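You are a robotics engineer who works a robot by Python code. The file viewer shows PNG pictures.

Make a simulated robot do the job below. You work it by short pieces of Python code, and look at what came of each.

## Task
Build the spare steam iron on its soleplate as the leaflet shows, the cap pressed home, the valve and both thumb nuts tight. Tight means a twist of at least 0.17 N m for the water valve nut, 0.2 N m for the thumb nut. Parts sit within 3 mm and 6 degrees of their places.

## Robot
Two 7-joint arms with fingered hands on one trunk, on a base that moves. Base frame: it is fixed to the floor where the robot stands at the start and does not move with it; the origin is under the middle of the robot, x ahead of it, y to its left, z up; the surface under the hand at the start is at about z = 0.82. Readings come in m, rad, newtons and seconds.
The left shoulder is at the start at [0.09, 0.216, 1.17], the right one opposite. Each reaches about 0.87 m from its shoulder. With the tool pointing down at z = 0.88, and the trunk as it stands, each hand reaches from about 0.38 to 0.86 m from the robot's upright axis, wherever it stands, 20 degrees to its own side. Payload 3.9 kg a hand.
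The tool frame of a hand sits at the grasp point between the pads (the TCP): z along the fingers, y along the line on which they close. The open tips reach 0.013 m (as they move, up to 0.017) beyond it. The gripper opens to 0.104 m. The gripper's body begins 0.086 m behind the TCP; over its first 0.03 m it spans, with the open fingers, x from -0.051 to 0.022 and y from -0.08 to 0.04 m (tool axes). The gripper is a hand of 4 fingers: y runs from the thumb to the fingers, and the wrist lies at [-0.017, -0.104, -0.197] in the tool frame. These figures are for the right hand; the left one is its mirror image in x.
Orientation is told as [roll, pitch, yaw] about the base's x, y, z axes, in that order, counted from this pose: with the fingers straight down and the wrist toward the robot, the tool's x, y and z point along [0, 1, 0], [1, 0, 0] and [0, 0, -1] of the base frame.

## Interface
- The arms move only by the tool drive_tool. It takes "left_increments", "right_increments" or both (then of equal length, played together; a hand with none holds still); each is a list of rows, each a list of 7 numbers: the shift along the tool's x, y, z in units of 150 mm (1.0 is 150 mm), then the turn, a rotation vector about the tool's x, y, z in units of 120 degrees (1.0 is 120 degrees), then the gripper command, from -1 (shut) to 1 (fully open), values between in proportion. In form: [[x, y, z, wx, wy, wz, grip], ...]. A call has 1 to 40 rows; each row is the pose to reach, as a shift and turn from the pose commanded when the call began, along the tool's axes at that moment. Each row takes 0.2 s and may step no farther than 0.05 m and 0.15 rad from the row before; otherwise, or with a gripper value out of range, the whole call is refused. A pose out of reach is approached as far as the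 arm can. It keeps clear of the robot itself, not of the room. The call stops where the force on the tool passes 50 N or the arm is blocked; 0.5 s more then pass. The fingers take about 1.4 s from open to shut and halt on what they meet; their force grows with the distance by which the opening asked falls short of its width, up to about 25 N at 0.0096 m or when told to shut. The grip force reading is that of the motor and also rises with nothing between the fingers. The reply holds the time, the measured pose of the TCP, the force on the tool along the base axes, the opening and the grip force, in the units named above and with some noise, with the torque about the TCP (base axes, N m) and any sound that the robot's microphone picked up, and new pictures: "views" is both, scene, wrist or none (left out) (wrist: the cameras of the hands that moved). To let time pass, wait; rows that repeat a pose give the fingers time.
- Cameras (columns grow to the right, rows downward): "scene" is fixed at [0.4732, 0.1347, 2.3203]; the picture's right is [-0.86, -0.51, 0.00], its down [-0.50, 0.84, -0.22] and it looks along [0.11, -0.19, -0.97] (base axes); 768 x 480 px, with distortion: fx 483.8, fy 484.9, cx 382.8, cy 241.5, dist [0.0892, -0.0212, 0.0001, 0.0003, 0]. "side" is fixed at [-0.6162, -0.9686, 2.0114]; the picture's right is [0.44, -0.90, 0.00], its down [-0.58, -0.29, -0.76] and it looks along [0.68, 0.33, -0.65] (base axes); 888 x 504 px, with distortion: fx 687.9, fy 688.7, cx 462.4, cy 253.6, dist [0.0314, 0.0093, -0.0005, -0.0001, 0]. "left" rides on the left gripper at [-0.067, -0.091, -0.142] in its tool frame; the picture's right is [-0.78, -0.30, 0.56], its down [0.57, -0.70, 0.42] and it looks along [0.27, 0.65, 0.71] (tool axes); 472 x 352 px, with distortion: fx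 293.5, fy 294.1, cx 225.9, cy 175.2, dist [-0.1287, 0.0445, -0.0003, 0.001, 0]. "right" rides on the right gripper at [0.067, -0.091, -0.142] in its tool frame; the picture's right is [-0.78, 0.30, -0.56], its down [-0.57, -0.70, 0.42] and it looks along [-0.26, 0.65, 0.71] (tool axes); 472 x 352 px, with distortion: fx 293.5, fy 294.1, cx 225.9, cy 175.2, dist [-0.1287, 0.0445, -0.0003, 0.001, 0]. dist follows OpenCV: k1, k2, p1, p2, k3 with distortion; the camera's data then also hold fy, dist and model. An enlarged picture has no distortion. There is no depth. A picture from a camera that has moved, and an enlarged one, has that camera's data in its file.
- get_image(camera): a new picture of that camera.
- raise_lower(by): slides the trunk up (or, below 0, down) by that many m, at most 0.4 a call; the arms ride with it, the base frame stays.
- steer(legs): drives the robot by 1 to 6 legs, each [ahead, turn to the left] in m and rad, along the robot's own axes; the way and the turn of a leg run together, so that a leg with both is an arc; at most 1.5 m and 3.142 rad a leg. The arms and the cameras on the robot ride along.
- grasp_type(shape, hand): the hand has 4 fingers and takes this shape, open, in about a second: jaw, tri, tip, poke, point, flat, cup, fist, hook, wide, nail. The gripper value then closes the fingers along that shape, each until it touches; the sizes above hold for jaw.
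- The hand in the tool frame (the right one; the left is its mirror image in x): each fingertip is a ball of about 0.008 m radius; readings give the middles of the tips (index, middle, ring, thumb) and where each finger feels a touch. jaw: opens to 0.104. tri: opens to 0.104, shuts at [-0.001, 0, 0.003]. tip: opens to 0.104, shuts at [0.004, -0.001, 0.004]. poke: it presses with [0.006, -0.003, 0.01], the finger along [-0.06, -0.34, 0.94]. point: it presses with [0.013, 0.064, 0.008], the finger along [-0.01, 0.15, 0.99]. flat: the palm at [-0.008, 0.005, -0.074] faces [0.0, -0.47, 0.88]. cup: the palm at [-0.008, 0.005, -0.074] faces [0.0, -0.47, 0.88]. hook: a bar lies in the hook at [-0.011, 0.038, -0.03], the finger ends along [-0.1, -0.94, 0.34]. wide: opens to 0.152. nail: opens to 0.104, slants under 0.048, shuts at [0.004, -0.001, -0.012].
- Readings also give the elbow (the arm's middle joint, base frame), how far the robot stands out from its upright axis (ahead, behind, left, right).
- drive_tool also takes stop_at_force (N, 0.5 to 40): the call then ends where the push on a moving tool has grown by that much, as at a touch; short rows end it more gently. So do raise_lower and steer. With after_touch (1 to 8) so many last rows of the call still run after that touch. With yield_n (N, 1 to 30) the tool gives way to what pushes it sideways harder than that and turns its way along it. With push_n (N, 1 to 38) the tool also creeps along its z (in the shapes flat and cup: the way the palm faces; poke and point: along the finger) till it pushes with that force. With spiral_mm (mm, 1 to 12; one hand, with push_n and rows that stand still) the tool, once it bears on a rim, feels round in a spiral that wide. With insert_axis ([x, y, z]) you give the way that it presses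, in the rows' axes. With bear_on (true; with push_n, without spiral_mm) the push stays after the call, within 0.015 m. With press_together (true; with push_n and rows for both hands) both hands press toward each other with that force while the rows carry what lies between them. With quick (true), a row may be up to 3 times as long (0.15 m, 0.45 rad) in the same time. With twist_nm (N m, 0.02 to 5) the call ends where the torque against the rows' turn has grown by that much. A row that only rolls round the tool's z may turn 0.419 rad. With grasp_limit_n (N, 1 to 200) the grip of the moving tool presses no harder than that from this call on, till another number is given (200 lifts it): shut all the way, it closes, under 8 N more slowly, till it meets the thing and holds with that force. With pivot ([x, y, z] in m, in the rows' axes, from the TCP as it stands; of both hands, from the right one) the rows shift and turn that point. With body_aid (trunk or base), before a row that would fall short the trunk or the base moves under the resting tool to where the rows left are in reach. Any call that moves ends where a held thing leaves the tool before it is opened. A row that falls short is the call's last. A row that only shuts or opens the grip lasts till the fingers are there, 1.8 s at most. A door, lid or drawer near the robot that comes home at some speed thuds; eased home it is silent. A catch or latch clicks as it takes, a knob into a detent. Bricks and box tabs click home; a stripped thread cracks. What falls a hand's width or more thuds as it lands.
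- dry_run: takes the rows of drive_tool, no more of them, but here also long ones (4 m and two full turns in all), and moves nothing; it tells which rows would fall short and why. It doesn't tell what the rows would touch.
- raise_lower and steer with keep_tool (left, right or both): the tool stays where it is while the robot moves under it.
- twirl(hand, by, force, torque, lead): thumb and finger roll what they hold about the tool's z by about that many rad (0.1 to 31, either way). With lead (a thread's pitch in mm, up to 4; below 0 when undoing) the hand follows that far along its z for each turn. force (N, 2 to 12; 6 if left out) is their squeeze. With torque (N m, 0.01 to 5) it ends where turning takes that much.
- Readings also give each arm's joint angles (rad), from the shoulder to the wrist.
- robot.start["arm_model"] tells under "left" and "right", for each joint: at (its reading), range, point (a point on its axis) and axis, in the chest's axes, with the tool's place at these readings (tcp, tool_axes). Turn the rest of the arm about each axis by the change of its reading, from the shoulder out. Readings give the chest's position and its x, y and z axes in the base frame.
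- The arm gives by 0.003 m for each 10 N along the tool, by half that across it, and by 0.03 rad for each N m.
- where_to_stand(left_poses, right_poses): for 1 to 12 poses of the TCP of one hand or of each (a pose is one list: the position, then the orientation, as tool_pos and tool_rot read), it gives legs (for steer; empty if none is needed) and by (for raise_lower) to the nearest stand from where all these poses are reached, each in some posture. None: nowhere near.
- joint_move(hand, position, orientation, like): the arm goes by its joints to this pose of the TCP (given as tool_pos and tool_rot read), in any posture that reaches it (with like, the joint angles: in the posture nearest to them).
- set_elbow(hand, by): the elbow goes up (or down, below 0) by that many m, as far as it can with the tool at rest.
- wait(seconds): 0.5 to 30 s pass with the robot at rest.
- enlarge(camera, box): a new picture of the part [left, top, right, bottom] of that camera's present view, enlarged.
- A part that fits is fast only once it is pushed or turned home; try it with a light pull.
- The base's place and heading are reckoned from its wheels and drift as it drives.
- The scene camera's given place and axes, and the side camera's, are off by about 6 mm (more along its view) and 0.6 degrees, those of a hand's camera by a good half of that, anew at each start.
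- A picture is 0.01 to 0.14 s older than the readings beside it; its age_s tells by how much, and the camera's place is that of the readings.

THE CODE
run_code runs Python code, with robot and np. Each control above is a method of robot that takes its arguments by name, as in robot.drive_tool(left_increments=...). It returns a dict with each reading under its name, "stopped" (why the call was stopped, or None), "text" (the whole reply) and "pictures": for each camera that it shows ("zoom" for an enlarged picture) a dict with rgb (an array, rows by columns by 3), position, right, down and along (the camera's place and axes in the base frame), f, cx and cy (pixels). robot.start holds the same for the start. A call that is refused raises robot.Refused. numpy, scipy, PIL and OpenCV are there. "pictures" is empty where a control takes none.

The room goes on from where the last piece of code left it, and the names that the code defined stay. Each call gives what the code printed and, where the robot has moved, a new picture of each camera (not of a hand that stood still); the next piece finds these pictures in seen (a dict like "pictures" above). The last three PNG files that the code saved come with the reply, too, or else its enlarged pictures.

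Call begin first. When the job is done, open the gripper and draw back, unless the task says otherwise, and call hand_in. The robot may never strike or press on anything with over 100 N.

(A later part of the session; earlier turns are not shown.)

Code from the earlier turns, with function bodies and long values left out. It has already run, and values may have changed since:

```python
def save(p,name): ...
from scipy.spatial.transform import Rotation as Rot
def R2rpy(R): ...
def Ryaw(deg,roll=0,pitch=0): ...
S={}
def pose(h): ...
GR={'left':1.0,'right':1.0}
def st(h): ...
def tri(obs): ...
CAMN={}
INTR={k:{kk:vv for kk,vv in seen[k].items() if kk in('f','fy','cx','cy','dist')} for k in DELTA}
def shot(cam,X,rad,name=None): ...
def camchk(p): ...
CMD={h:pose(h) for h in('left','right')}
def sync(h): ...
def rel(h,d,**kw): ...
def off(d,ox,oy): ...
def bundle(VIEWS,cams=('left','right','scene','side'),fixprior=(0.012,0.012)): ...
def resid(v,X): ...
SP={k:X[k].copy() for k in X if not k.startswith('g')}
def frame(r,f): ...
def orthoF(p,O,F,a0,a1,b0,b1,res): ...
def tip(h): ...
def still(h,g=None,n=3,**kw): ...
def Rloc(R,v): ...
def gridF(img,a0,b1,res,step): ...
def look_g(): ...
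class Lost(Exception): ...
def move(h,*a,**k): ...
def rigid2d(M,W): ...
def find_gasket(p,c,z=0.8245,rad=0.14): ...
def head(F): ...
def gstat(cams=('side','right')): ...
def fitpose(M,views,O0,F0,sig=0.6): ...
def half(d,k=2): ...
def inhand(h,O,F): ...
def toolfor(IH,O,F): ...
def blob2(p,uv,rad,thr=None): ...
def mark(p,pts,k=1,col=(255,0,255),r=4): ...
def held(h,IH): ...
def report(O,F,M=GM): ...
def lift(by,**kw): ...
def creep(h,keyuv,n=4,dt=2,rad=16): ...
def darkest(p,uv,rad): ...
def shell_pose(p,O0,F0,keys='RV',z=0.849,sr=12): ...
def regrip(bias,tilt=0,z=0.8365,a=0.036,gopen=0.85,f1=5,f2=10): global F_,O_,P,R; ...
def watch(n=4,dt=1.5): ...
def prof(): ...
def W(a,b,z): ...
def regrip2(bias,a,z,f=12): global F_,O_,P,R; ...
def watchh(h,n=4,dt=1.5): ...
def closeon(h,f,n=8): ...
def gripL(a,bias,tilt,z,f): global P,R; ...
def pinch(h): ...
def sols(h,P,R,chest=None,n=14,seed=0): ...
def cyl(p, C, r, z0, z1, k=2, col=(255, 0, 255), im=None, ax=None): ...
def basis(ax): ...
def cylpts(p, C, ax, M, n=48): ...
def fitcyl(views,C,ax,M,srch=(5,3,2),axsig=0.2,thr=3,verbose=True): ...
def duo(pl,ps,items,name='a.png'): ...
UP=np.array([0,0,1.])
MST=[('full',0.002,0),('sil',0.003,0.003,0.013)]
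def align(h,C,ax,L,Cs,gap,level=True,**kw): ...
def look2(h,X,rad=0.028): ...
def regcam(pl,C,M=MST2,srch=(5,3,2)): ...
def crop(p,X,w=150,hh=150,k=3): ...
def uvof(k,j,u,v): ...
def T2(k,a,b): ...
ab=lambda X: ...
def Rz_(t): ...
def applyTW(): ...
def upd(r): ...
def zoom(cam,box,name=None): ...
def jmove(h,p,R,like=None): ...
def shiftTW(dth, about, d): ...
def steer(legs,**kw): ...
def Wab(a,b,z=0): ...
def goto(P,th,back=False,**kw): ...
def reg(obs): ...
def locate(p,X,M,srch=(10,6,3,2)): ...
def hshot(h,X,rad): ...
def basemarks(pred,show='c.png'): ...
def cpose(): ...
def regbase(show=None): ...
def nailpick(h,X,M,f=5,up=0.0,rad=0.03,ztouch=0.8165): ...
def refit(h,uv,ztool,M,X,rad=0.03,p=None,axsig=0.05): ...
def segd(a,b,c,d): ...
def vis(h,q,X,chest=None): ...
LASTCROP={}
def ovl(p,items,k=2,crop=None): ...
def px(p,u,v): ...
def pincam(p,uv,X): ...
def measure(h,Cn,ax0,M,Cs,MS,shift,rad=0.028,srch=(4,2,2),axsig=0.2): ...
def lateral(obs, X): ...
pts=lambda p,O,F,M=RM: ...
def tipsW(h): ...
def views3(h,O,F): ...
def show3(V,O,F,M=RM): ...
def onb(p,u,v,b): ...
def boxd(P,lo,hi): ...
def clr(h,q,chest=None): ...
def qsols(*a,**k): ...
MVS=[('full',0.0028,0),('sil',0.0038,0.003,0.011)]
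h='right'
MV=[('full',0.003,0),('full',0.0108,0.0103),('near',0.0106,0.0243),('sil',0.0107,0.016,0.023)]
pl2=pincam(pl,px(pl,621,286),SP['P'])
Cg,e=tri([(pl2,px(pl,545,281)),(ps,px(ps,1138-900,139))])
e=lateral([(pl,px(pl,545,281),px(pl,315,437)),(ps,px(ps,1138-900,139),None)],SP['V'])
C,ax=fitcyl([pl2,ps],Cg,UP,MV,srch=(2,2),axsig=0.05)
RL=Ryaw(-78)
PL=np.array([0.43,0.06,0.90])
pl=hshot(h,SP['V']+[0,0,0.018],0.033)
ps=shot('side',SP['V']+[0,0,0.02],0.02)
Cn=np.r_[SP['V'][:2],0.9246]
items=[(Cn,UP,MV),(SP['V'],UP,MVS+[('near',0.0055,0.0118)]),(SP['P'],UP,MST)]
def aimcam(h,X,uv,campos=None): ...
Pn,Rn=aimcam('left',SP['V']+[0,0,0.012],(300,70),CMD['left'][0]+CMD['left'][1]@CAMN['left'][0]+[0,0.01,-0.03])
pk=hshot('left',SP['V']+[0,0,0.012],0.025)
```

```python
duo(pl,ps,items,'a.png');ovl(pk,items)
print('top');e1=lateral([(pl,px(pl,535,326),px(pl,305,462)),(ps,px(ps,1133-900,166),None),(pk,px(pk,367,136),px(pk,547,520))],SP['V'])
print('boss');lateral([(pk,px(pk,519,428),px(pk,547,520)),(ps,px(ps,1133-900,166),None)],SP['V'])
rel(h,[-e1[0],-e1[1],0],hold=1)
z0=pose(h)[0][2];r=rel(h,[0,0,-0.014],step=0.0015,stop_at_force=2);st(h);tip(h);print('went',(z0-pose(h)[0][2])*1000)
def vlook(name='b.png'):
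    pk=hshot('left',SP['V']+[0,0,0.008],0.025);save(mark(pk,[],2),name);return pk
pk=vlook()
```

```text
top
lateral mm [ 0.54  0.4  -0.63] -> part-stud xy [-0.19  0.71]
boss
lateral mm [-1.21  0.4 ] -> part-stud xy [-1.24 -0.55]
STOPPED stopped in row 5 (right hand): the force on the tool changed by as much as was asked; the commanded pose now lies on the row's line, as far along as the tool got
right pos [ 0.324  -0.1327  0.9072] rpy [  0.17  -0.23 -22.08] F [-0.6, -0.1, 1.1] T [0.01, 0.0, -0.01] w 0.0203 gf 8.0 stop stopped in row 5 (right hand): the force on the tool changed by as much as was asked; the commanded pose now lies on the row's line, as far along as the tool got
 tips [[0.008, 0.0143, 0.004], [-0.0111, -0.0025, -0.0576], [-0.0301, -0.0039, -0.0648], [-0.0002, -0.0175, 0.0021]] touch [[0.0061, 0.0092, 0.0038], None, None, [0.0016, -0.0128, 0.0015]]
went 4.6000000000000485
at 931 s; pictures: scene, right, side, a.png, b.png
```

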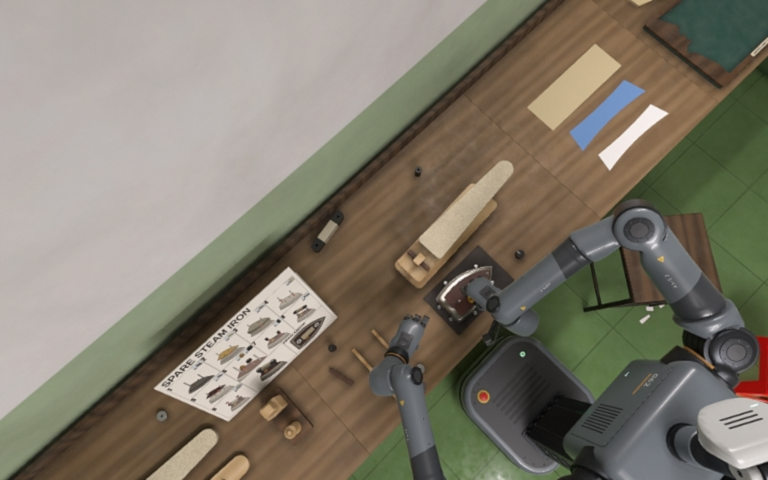

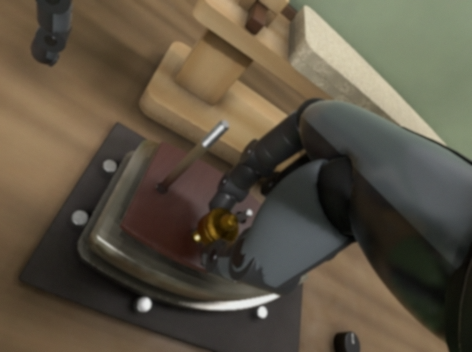

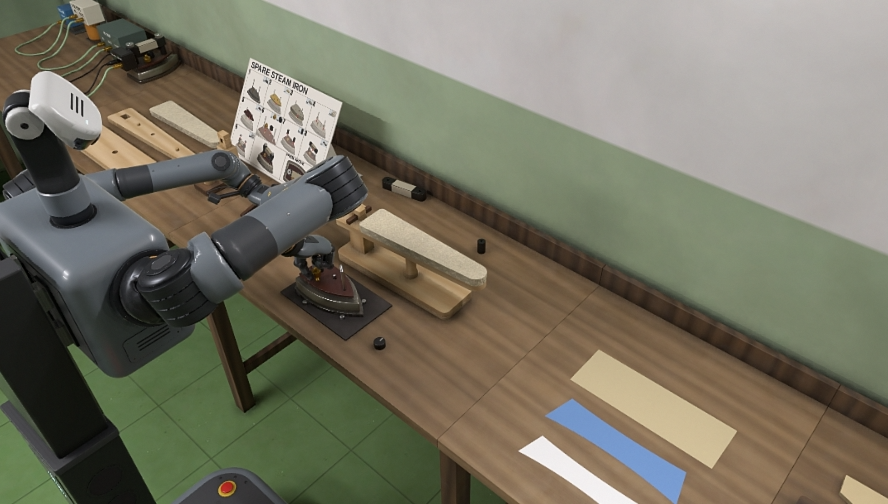

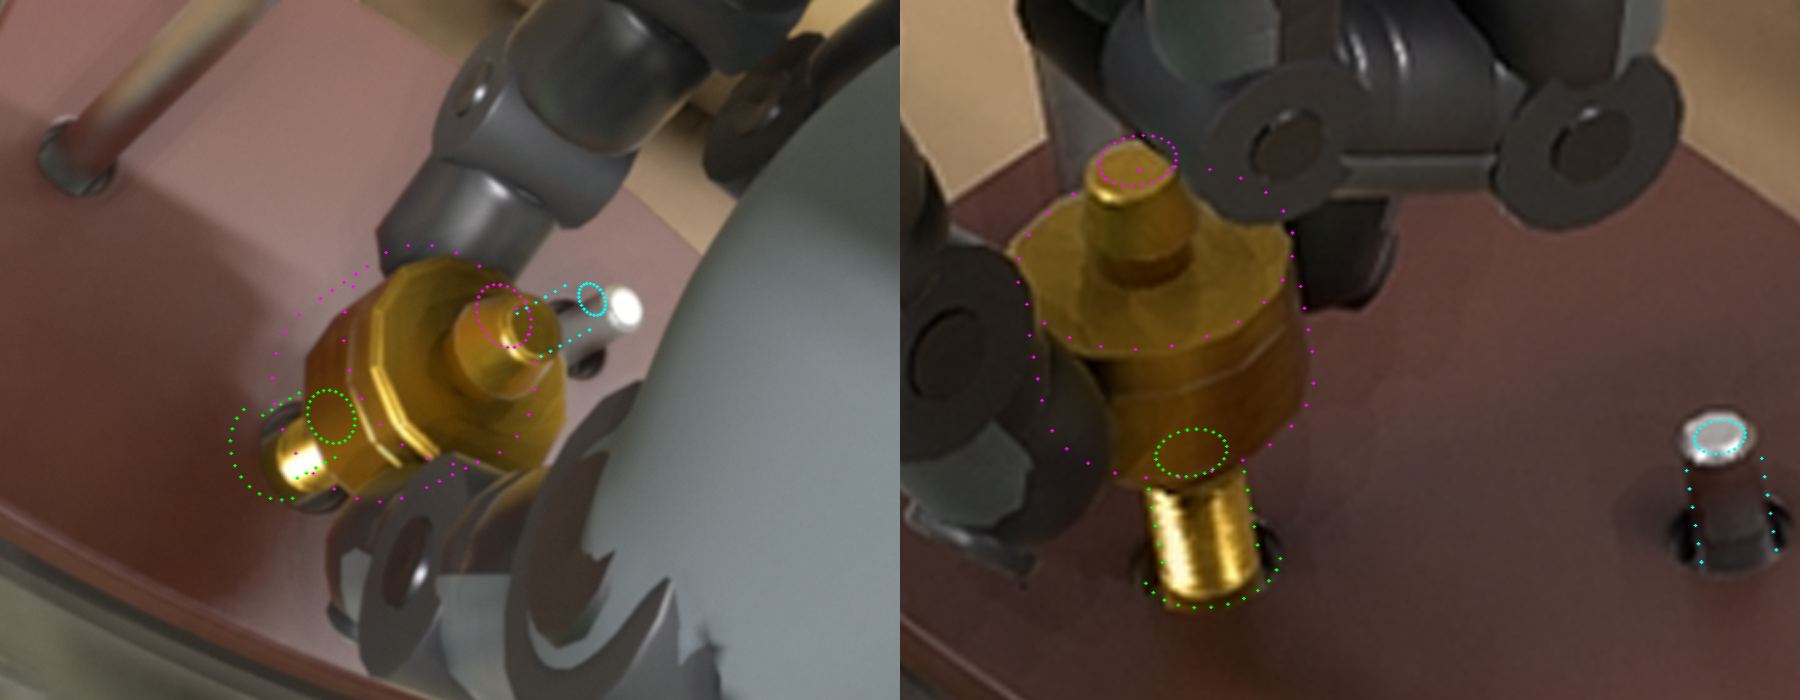

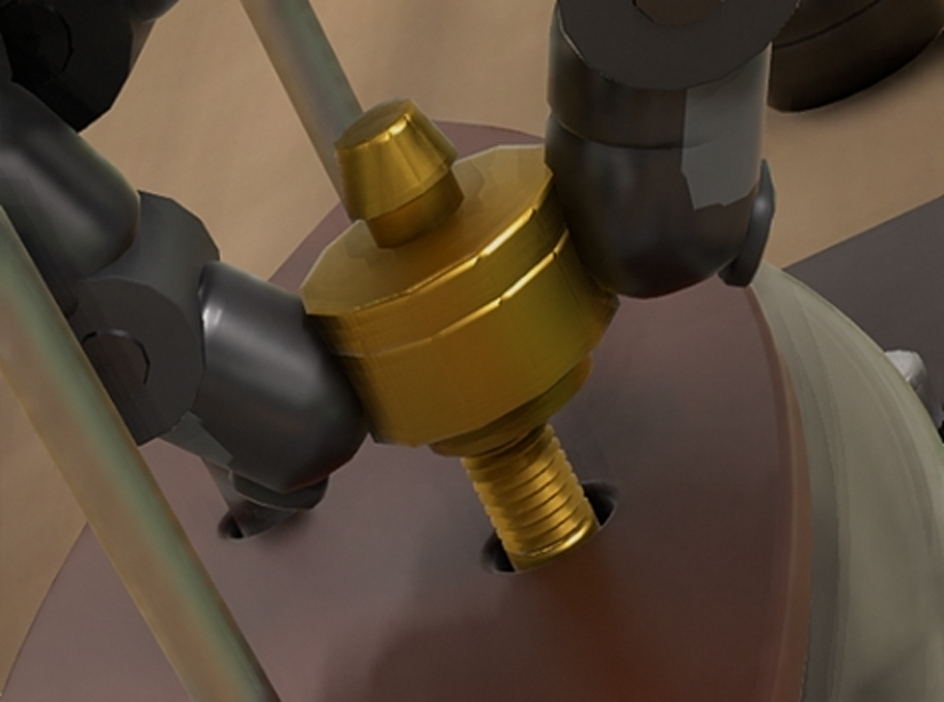

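```python
Vp=np.r_[SP['V'][:2],0.8815];LASTCROP['left']=(0,0,2)
q=pincam(pk,px(pk,550,527),Vp);q=regcam(q,SP['V'],[('sil',0.0039,0.004,0.011),('full',0.0055,0.0118)],srch=(3,2));shL=q['position']-pk['position']
rel(h,[0.001,0,0.003],hold=2)
MV=[('full',0.003,0),('full',0.0108,0.0103),('near',0.0106,0.0233),('sil',0.0107,0.016,0.022),('near',0.0069,0.0261),('sil',0.0041,0.0045,0.0055)]
def vmeas(Cn,ax0=UP,srch=(8,5,3,2),M=None,X=None):
    M=MV if M is None else M;X=SP['V'] if X is None else X
    pk=hshot('left',X+[0,0,0.008],0.025);pk['position']=pk['position']+shL;ps=shot('side',X+[0,0,0.015],0.02)
    C,ax=fitcyl([pk,ps],Cn,ax0,M,srch=srch,axsig=0.1);duo(pk,ps,[(C,ax,M),(X,UP,[('sil',0.0039,0.004,0.011)])]);return C,ax
C,ax=vmeas(SP['V']+[-0.0008,0,0.029]);print('bottom-stub',(C-ax*0.0263-SP['V'])*1000)
```

```text
pin shift [ 0.33  0.99 -2.12]
cam shift [-0.2   0.07 -0.14]
fit C [ 0.3257 -0.1233  0.9232] tilt xy deg [0.6 1.8] med res px 0.74
bottom-stub [-1.2038 -0.4327  3.5853]
at 932 s; pictures: scene, right, side, a.png
```

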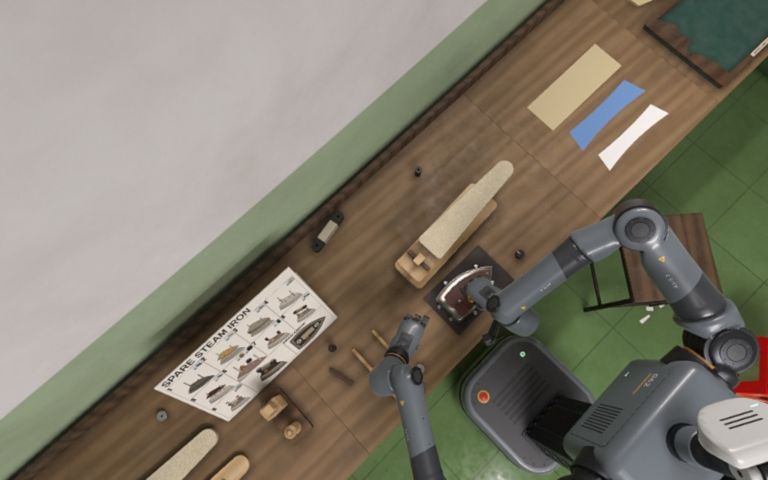

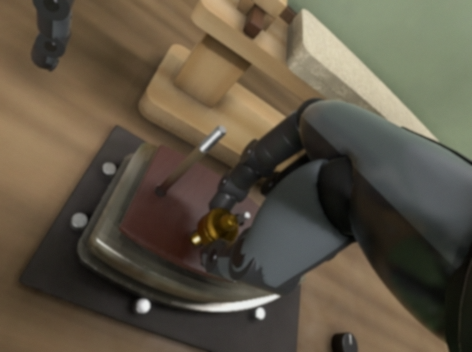

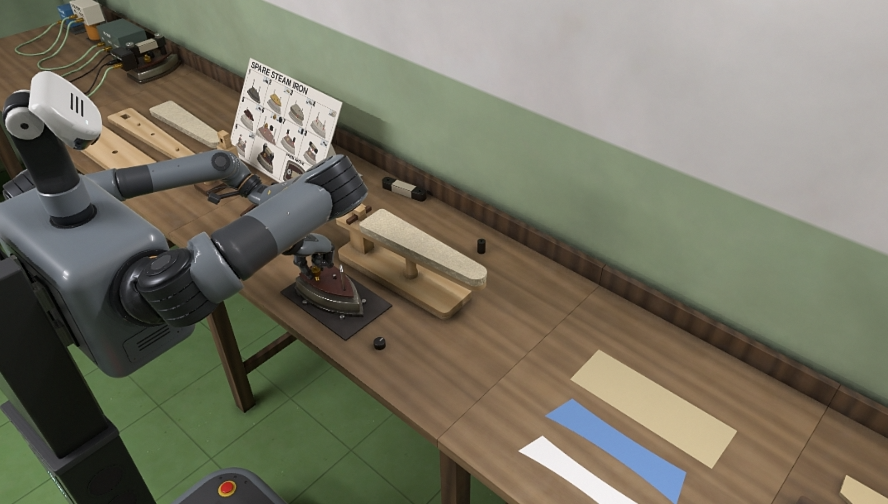

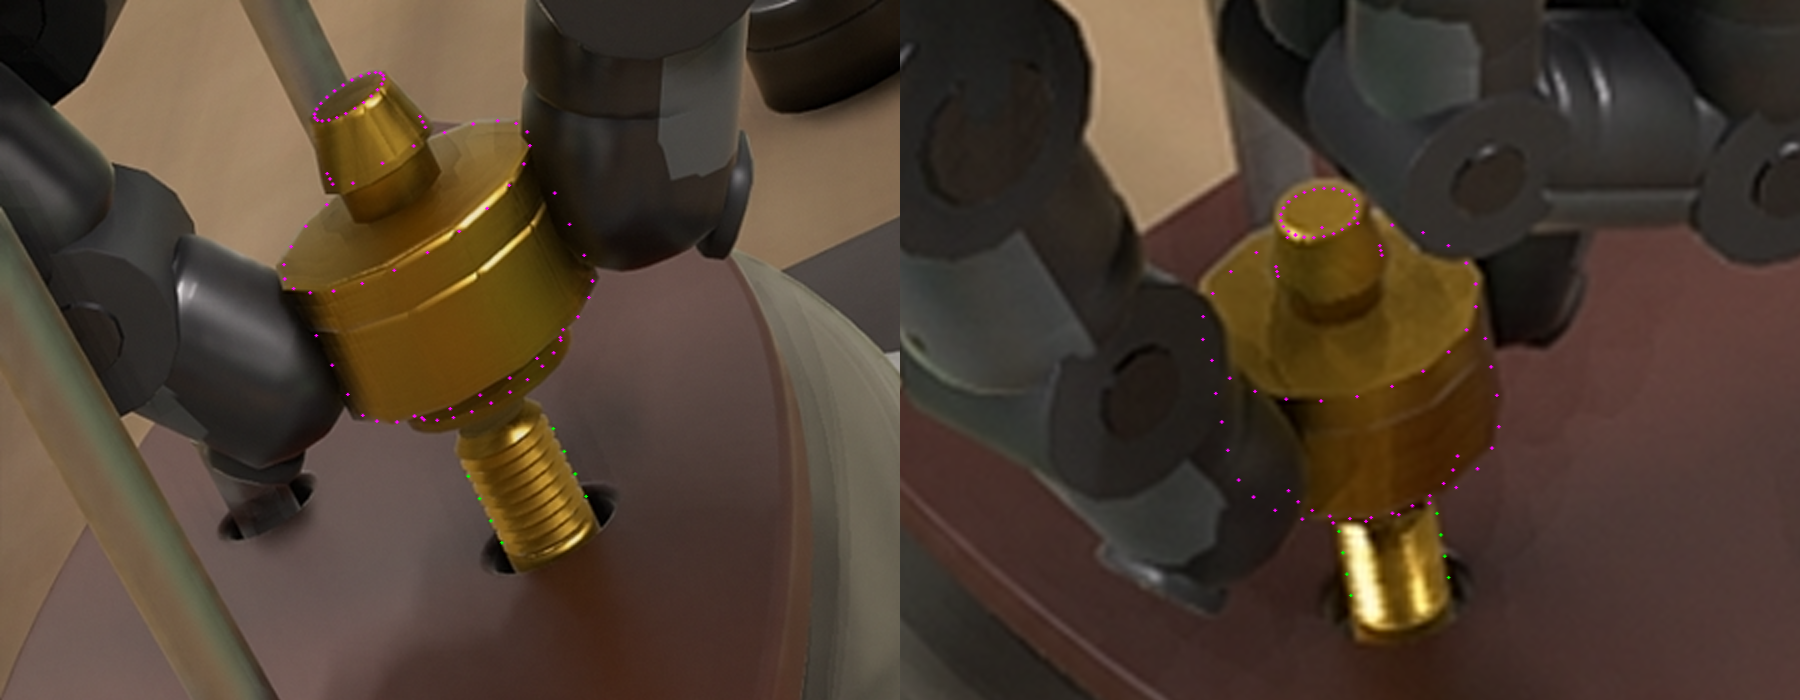

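```python
MV=[('full',0.003,0),('full',0.0108,0.0103),('near',0.0106,0.0233),('sil',0.0107,0.016,0.022),('near',0.0069,0.027),('sil',0.0041,0.0045,0.0055)]
for i in range(3):
    e=C-ax*0.027-SP['V'];e=0.75*e+0.25*(C-SP['V'])
    if np.linalg.norm(e[:2])<0.00035:break
    rel(h,[-e[0],-e[1],0],hold=2);C,ax=vmeas(C-[e[0],e[1],0],ax,srch=(4,3,2));print('bottom-stub',(C-ax*0.027-SP['V'])*1000)
z0=pose(h)[0][2];r=rel(h,[0,0,-0.012],step=0.001,stop_at_force=2);st(h);tip(h);dz=z0-pose(h)[0][2];print('went',dz*1000)
C,ax=vmeas(C-[0,0,dz],ax,srch=(6,3,2));print('bottom-stub',(C-ax*0.027-SP['V'])*1000)
```

```text
fit C [ 0.3261 -0.1232  0.9229] tilt xy deg [-0.7  1.1] med res px 0.59
bottom-stub [-0.2916  0.0381  2.6284]
fit C [ 0.326  -0.1232  0.9229] tilt xy deg [-0.7  1.1] med res px 0.60
bottom-stub [-0.3595  0.0516  2.5781]
fit C [ 0.3267 -0.1241  0.9234] tilt xy deg [-1.4  1.3] med res px 0.71
bottom-stub [ 0.6378 -0.9366  3.1635]
STOPPED stopped in row 8 (right hand): the force on the tool changed by as much as was asked; the commanded pose now lies on the row's line, as far along as the tool got
right pos [ 0.3274 -0.1312  0.9054] rpy [  0.17  -0.23 -22.08] F [-0.1, 0.3, -0.1] T [-0.02, 0.04, 0.05] w 0.0189 gf 8.4 stop stopped in row 8 (right hand): the force on the tool changed by as much as was asked; the commanded pose now lies on the row's line, as far along as the tool got
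 tips [[0.008, 0.0143, 0.004], [-0.0111, -0.0025, -0.0576], [-0.0301, -0.0039, -0.0648], [-0.0002, -0.0189, 0.0036]] touch [[0.006, 0.0091, 0.0032], None, None, [0.0022, -0.0126, 0.0019]]
went 5.299999999999971
fit C [ 0.3276 -0.1234  0.9182] tilt xy deg [-1.   1.3] med res px 0.81
bottom-stub [ 1.3985 -0.2181 -2.0548]
at 937 s; pictures: scene, right, side, a.png
```

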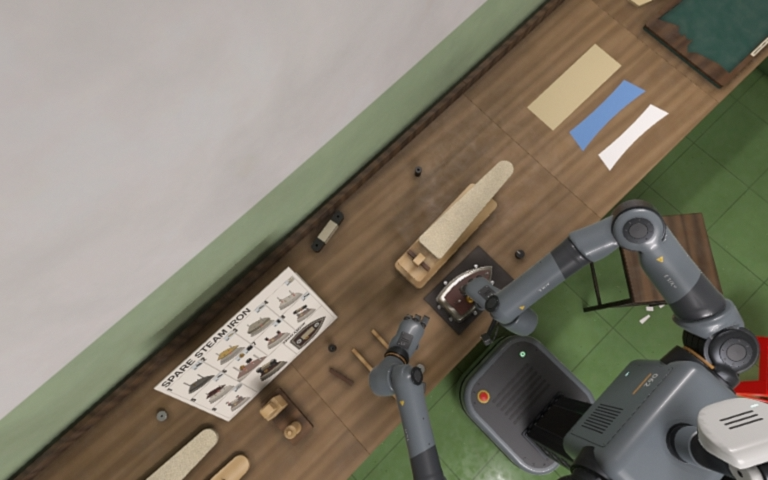

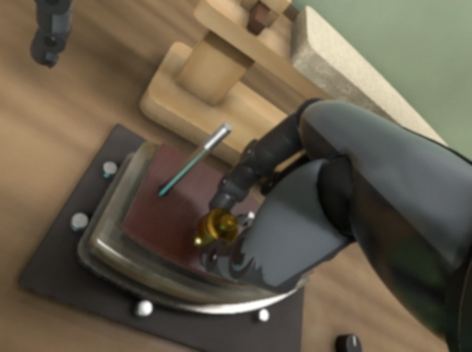

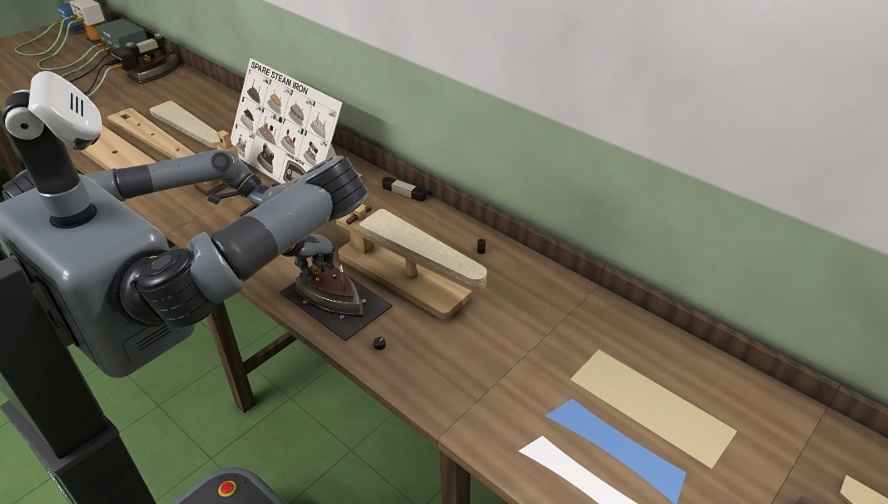

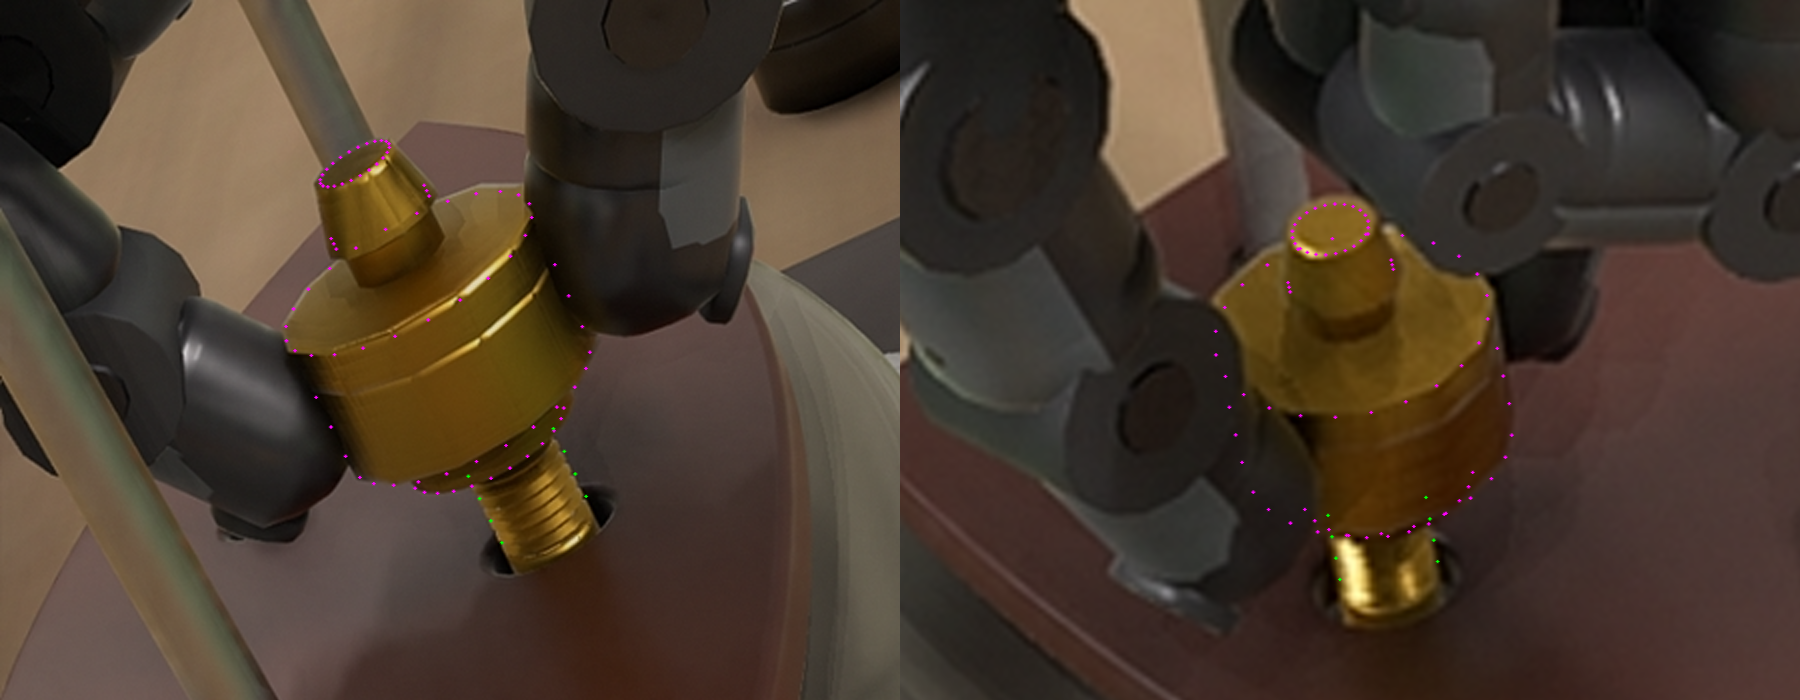

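```python
rel(h,[-0.0011,0.0001,0.0003],hold=2);st(h)
C,ax=vmeas(C-[0.001,0,0],ax,srch=(4,3,2));print('bottom-stub',(C-ax*0.027-SP['V'])*1000)
z0=pose(h)[0][2];r=still(h,n=8,push_n=2.5);st(h);print(S['right_mean force']);dz=z0-pose(h)[0][2];print('went',dz*1000)
C,ax=vmeas(C-[0,0,dz],ax,srch=(6,3,2));print('bottom-stub',(C-ax*0.027-SP['V'])*1000)
```

```text
right pos [ 0.3254 -0.1325  0.9062] rpy [  0.17  -0.23 -22.08] F [-0.6, -0.1, -0.8] T [0.02, 0.0, 0.0] w 0.0192 gf 8.2 stop None
fit C [ 0.3271 -0.1241  0.9192] tilt xy deg [-0.8  0.6] med res px 0.65
bottom-stub [ 0.8141 -0.6819 -1.072 ]
right pos [ 0.3269 -0.1328  0.8971] rpy [  0.17  -0.23 -22.08] F [-1.1, 0.5, -0.6] T [-0.02, 0.02, -0.01] w 0.0188 gf 8.0 stop None
[-0.07, 0.02, -0.4]
went 9.099999999999998
fit C [ 0.3283 -0.1223  0.9107] tilt xy deg [-0.3  3.9] med res px 0.81
bottom-stub [ 1.7596 -0.3672 -9.566 ]
at 939 s; pictures: scene, right, side, a.png
```

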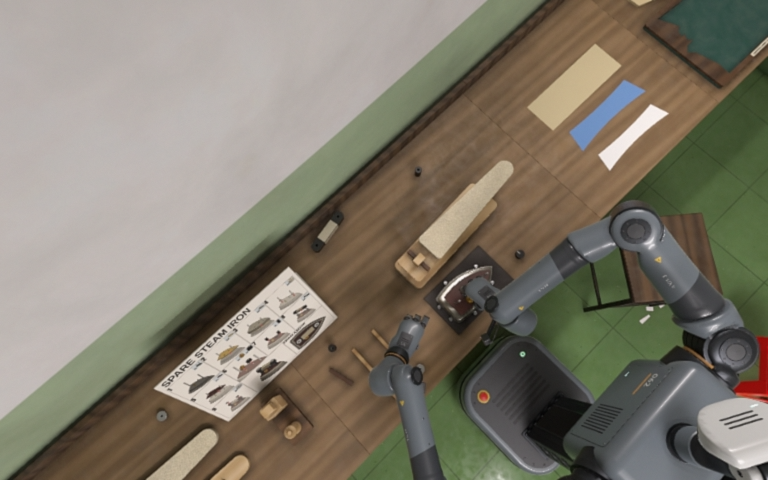

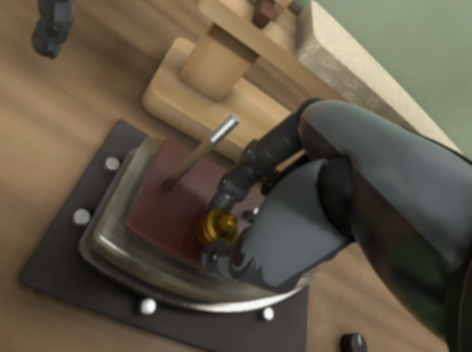

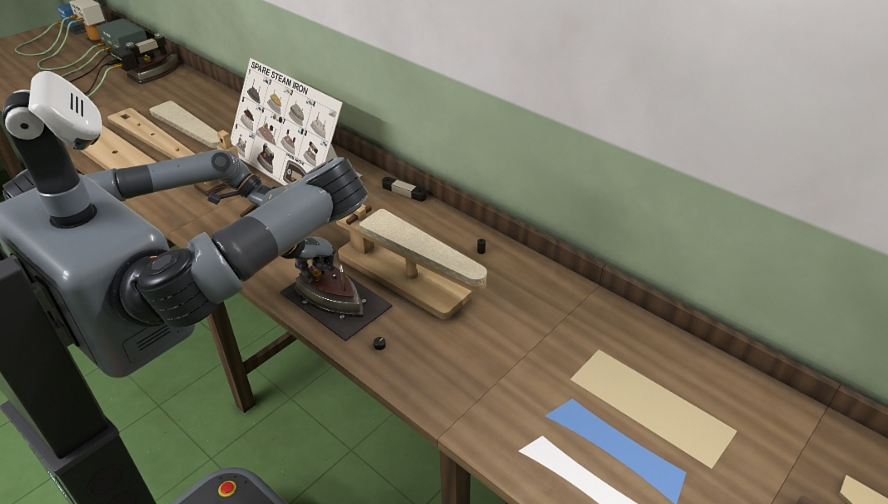

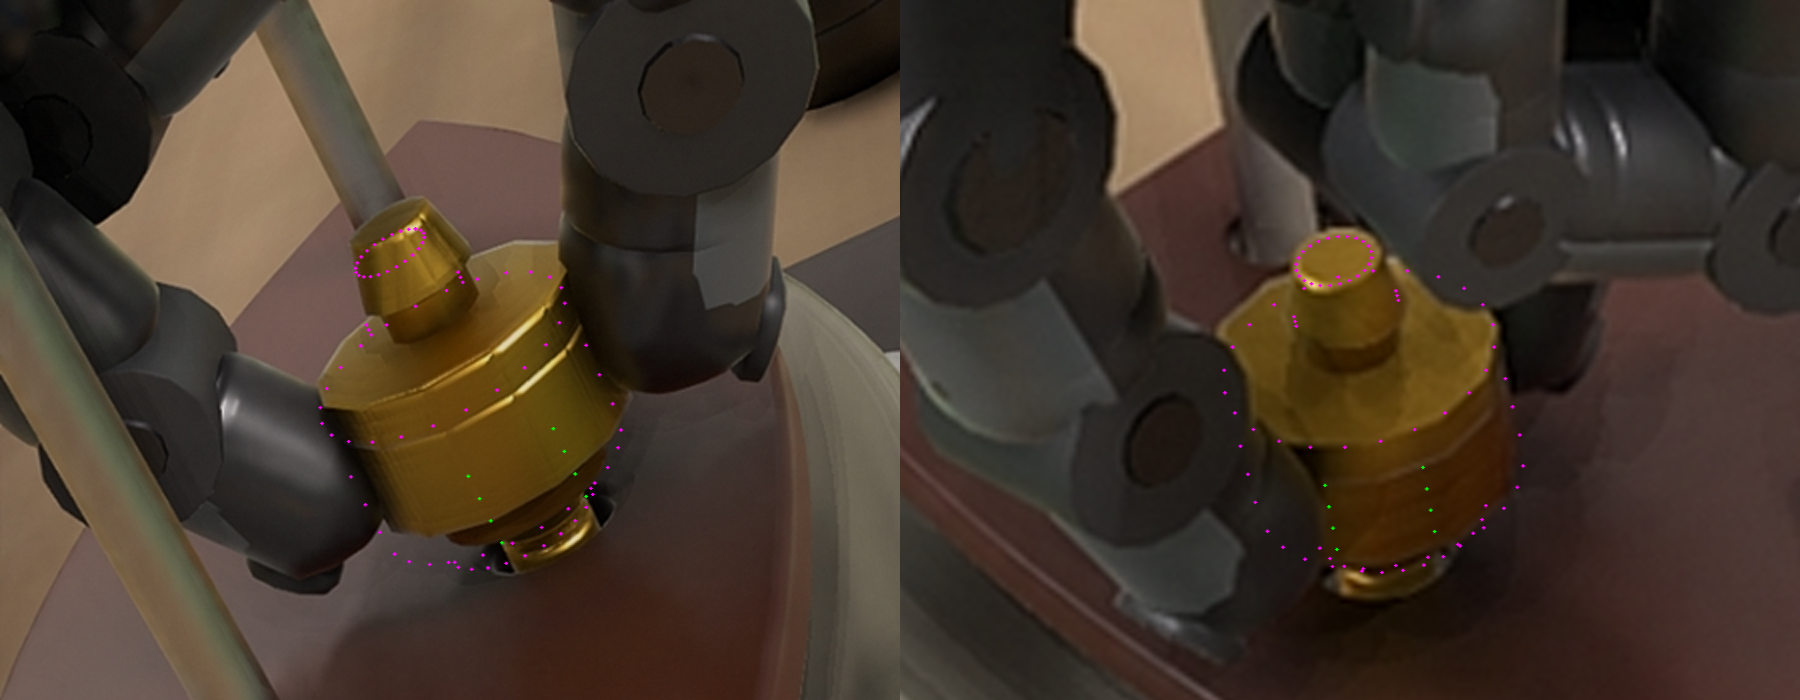

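```python
z0=pose(h)[0][2];r=still(h,n=8,push_n=2.5);st(h);tip(h);print(S['right_mean force']);dz=z0-pose(h)[0][2];print('went',dz*1000)
C,ax=vmeas(SP['V']+[0.0005,0,0.0185-dz],UP,srch=(10,6,3,2));print('bottom-stub',(C-ax*0.027-SP['V'])*1000,'above plate',(C[2]-0.027-0.8815)*1000)
```

```text
right pos [ 0.3268 -0.1326  0.8969] rpy [  0.23  -0.34 -22.08] F [-1.0, 1.0, 2.2] T [0.06, -0.03, 0.03] w 0.0181 gf 7.3 stop None
 tips [[0.008, 0.0143, 0.004], [-0.0111, -0.0025, -0.0576], [-0.0301, -0.0039, -0.0648], [-0.0003, -0.0185, 0.0029]] touch [[0.0057, 0.0091, 0.0036], None, None, [0.0021, -0.0134, 0.0018]]
[-0.98, 0.05, 1.97]
went 0.19999999999997797
fit C [ 0.3272 -0.1234  0.9114] tilt xy deg [0.1 2.4] med res px 0.76
bottom-stub [ 0.482  -0.7536 -8.8225] above plate 2.940333190312172
at 941 s; pictures: scene, side, a.png
```

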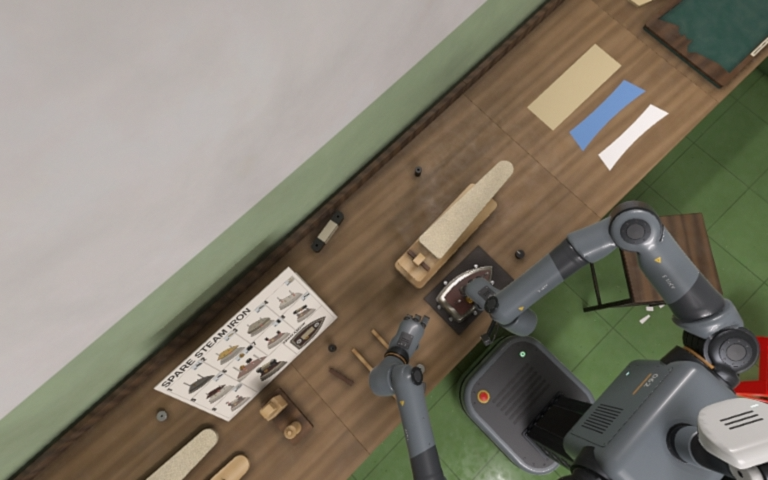

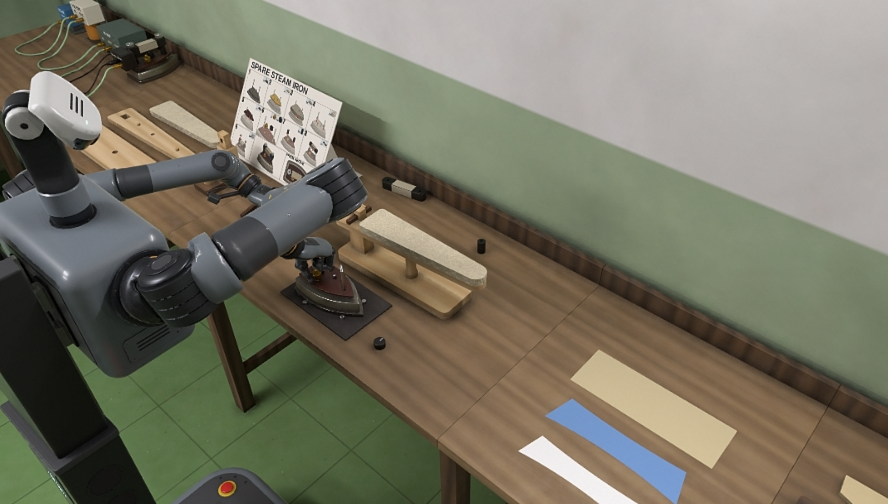

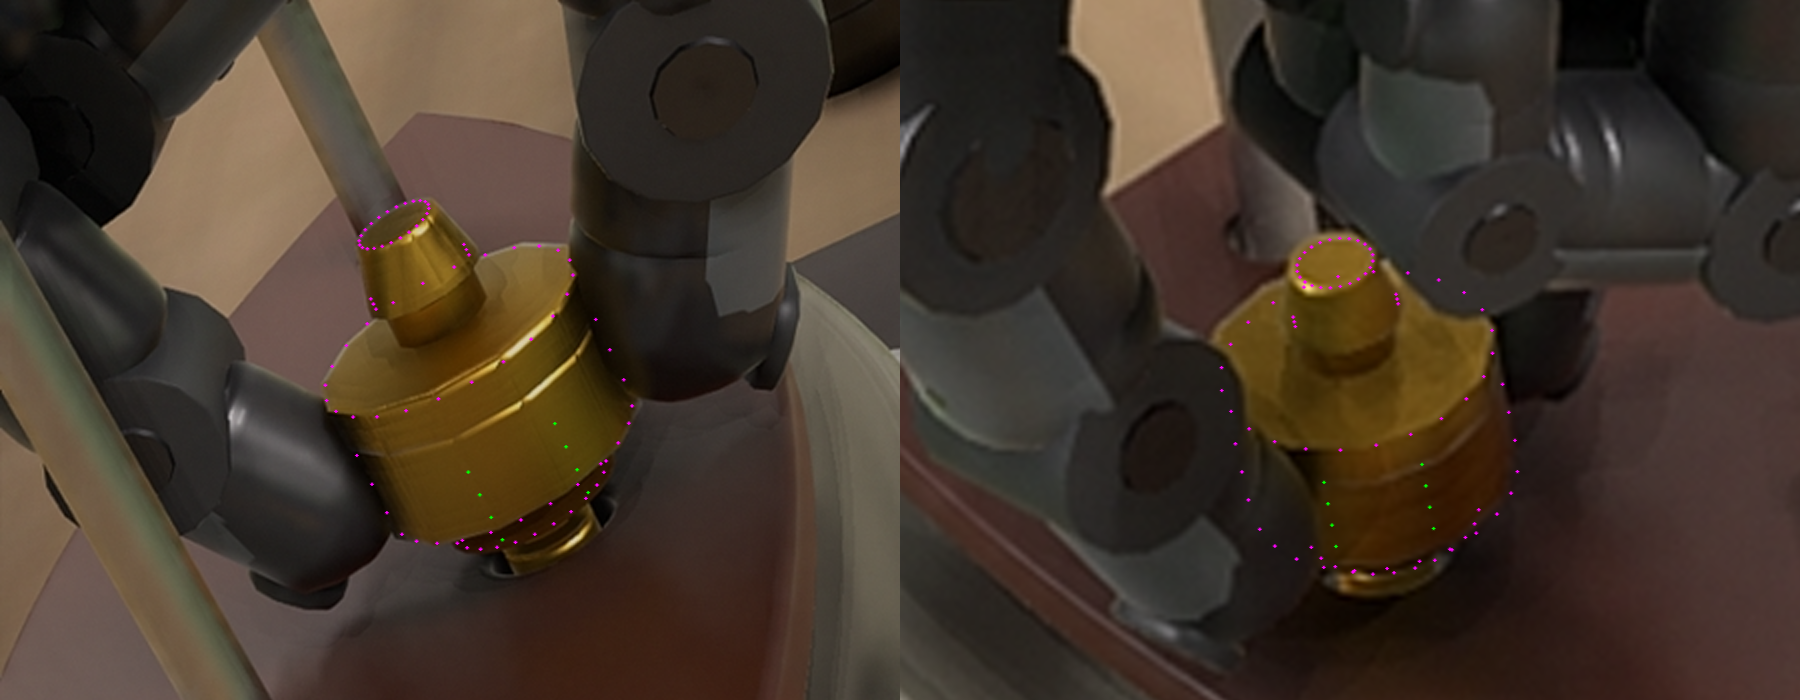

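```python
def turn(h,deg,piv,step=0.05,g=None,hold=0,**kw):
    n=int(np.ceil(abs(np.radians(deg))/step));g=GR[h] if g is None else g
    R=CMD[h][1];axl=R.T@np.array([0,0,-1.]);rows=[[0,0,0]+[float(x) for x in axl*deg/120*(i+1)/n]+[g] for i in range(n)];rows+=[rows[-1]]*hold
    y0=S[h+'_tool_rot'][2]
    r=upd(robot.drive_tool(**{h+'_increments':rows},pivot=[float(x) for x in piv],**kw));sync(h)
    print('turned cw %.1f'%np.degrees(y0-S[h+'_tool_rot'][2]),'|',r['stopped'],'|',{k:v for k,v in r.items() if 'sound' in k or 'mean' in k and h in k});st(h);return r
def nutlook(Cg):
    C,ax=vmeas(Cg,UP,srch=(6,3,2));print('above plate %.2f'%((C[2]-0.027-0.8815)*1000),'off',((C-ax*0.015-SP['V'])[:2]*1000).round(1));return C
piv=np.array([0.0039,-0.002,0.003])
rel(h,[-0.0005,0.0003,0])
r=turn(h,35,piv,push_n=2.5,twist_nm=0.15);print(r['text']);C=nutlook(C)
```

```text
turned cw 34.7 | None | {}
right pos [ 0.3235 -0.131   0.8965] rpy [  0.29   0.11 -56.8 ] F [0.3, 1.2, 0.7] T [-0.01, -0.04, 0.06] w 0.0174 gf 8.3 stop None
time: 944.4
left_tool_pos: [0.4163, 0.0134, 0.9001]
left_tool_rot: [-0.103, -0.308, -1.425]
left_ft_force: [-0.2, 0.6, 0.7]
left_torque: [-0.02, -0.01, 0.01]
left_grip_width: 0.0412
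left_finger_force: 0.1
left_shape: tip
left_fingertips: [[-0.009, 0.027, 0.0039], [0.0115, -0.0034, -0.0447], [0.03, -0.0069, -0.0541], [0.0002, -0.0294, 0.0025]]
left_joint angles: [0.286, 0.967, -0.436, 1.847, 1.709, -0.937, -0.805]
left_elbow: [0.1446, 0.379, 1.0911]
right_tool_pos: [0.3248, -0.1393, 0.8965]
right_tool_rot: [0.005, 0.002, -1.001]
right_ft_force: [0.3, 1.2, 0.7]
right_torque: [-0.01, -0.04, 0.06]
right_grip_width: 0.0174
right_finger_force: 8.3
right_shape: tip
right_fingertips: [[0.008, 0.0143, 0.004], [-0.0111, -0.0025, -0.0576], [-0.0301, -0.0039, -0.0648], [-0.0003, -0.0185, 0.0029]]
right_touch: [[0.006, 0.0101, 0.0039], -, -, [0.0027, -0.0124, 0.001]]
right_joint angles: [1.669, 0.454, -1.826, 1.642, -1.976, 1.447, -0.78]
right_elbow: [0.1691, -0.3253, 1.2945]
right joints allow a turn about the tool's z of: [4.363, -3.491]
trunk travel left (down, up): [-0.701, 0.239]
robot x, y, heading: [-0.1359, -0.0105, -0.272]
stands out: [0.583, 0.238, 0.529, 0.298]
chest position: [-0.1365, -0.0084, 1.2489]
chest axes: [[0.9638, -0.2667, -0.0004], [0.2667, 0.9638, -0.0004], [0.0005, 0.0003, 1.0]]
fit C [ 0.3268 -0.1238  0.9115] tilt xy deg [-0.  -1.7] med res px 0.67
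above plate 3.00 off [0.1 0.4]
at 944 s; pictures: scene, right, side, a.png
```

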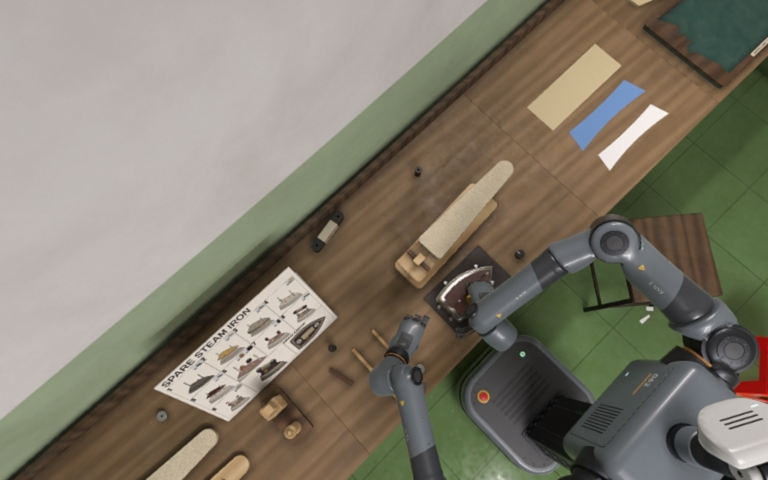

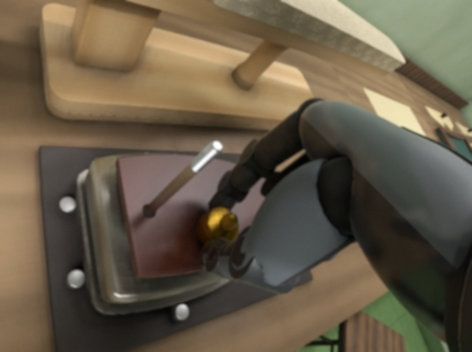

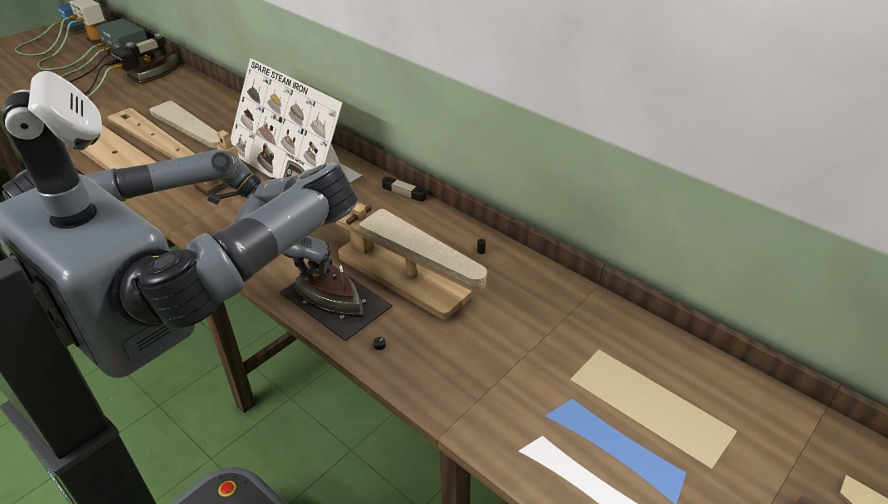

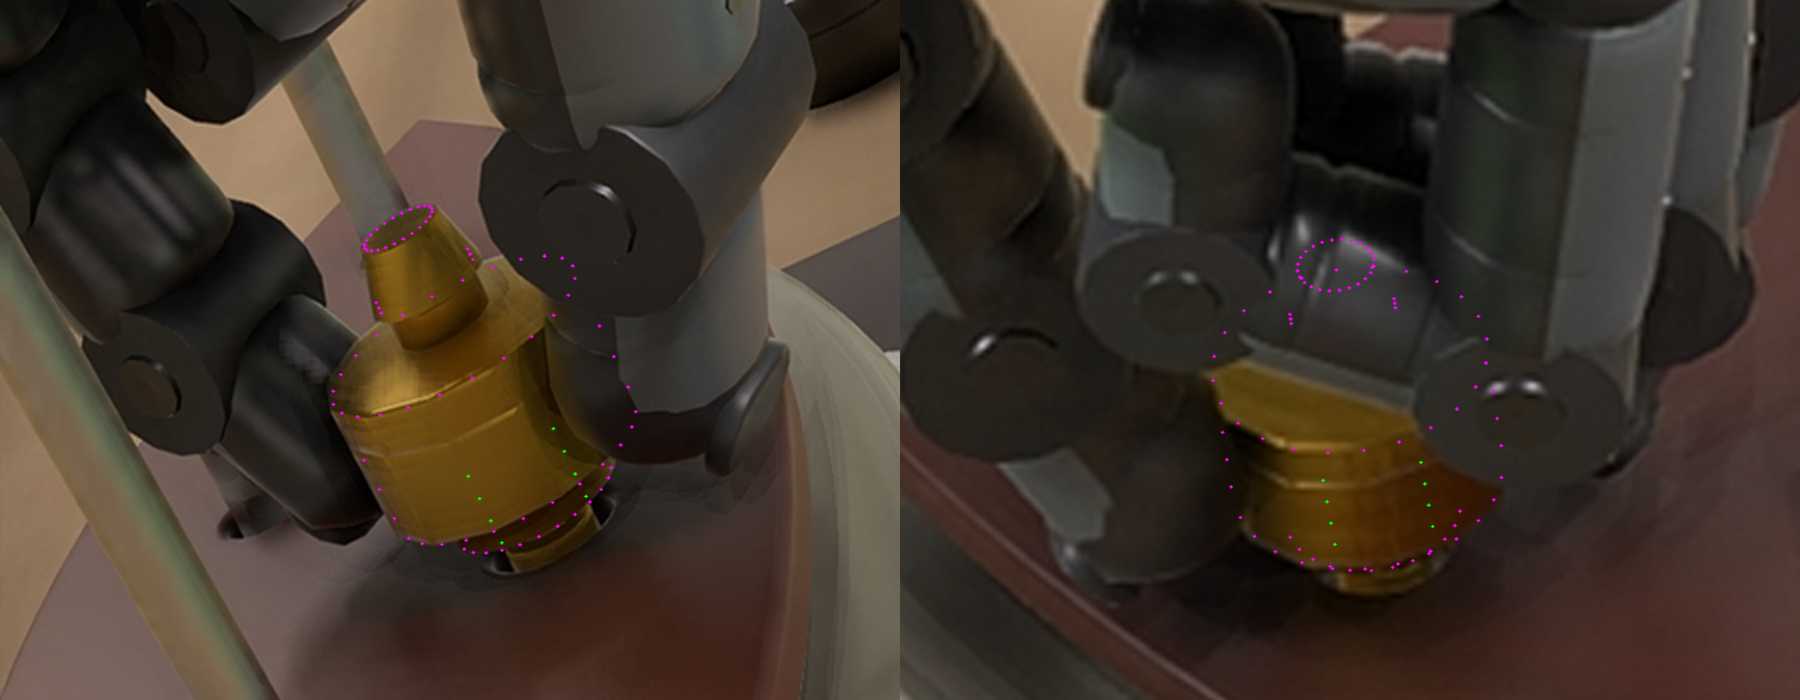

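```python
still(h,g=-0.42,n=3);rel(h,[0,0,0.0025]);turn(h,-30,piv,step=0.12)
C=nutlook(C)
r=upd(robot.twirl(hand=h,by=3.14,force=6,torque=0.08,lead=1.25));sync(h);print(r['text'][:330]);print([k for k in r if k not in S or True][:6]);st(h);tip(h)
print(r['text'][-500:])
C=nutlook(C)
```

```text
turned cw -30.0 | None | {}
right pos [ 0.325  -0.1315  0.8994] rpy [  0.06   0.11 -26.78] F [-0.5, -0.3, 0.8] T [0.01, -0.03, 0.02] w 0.031 gf 0.1 stop None
fit C [ 0.3267 -0.1233  0.9114] tilt xy deg [0.6 1.6] med res px 0.69
above plate 2.90 off [-0.1  0.1]
time: 965.6
left_tool_pos: [0.4158, 0.0132, 0.9005]
left_tool_rot: [-0.103, -0.308, -1.425]
left_ft_force: [-0.1, 0.0, 0.2]
left_mean force: [-0.03, -0.08, -0.05]
left_torque: [0.03, 0.0, -0.01]
left_grip_width: 0.0412
left_finger_force: 0.0
left_shape: tip
left_fingertips: [[-0.009, 0.027, 0.0039], [0.0115, -0.0034, -0.0447], [
['stopped', 'text', 'time', 'left_tool_pos', 'left_tool_rot', 'left_ft_force']
right pos [ 0.3257 -0.1265  0.8976] rpy [   0.92    0.23 -115.24] F [-2.6, -0.1, -1.5] T [0.0, -0.12, 0.03] w 0.0242 gf 0.0 stop the twist at the wrist rose to the torque asked for
 tips [[0.0088, 0.0164, 0.0044], [-0.0109, -0.0026, -0.0566], [-0.0301, -0.0041, -0.0639], [-0.0015, -0.022, 0.0034]] touch [None, None, None, [0.0141, -0.0391, -0.0604]]
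 -, -, [0.0141, -0.0391, -0.0604]]
right_joint angles: [1.513, 0.271, -1.698, 1.14, -1.609, 1.78, -0.229]
right_elbow: [0.1748, -0.2903, 1.2355]
trunk travel left (down, up): [-0.701, 0.239]
robot x, y, heading: [-0.1359, -0.0105, -0.272]
stands out: [0.582, 0.238, 0.529, 0.286]
chest position: [-0.1373, -0.0087, 1.2489]
chest axes: [[0.9638, -0.2666, 0.0001], [0.2666, 0.9638, 0.0], [-0.0001, 0.0, 1.0]]
fingers rolled: 2.234
strokes: 3
stopped: the twist at the wrist rose to the torque asked for
fit C [ 0.3276 -0.1231  0.9109] tilt xy deg [-0.   1.8] med res px 0.56
above plate 2.35 off [1.  0.2]
at 966 s; pictures: scene, right, side, a.png
```

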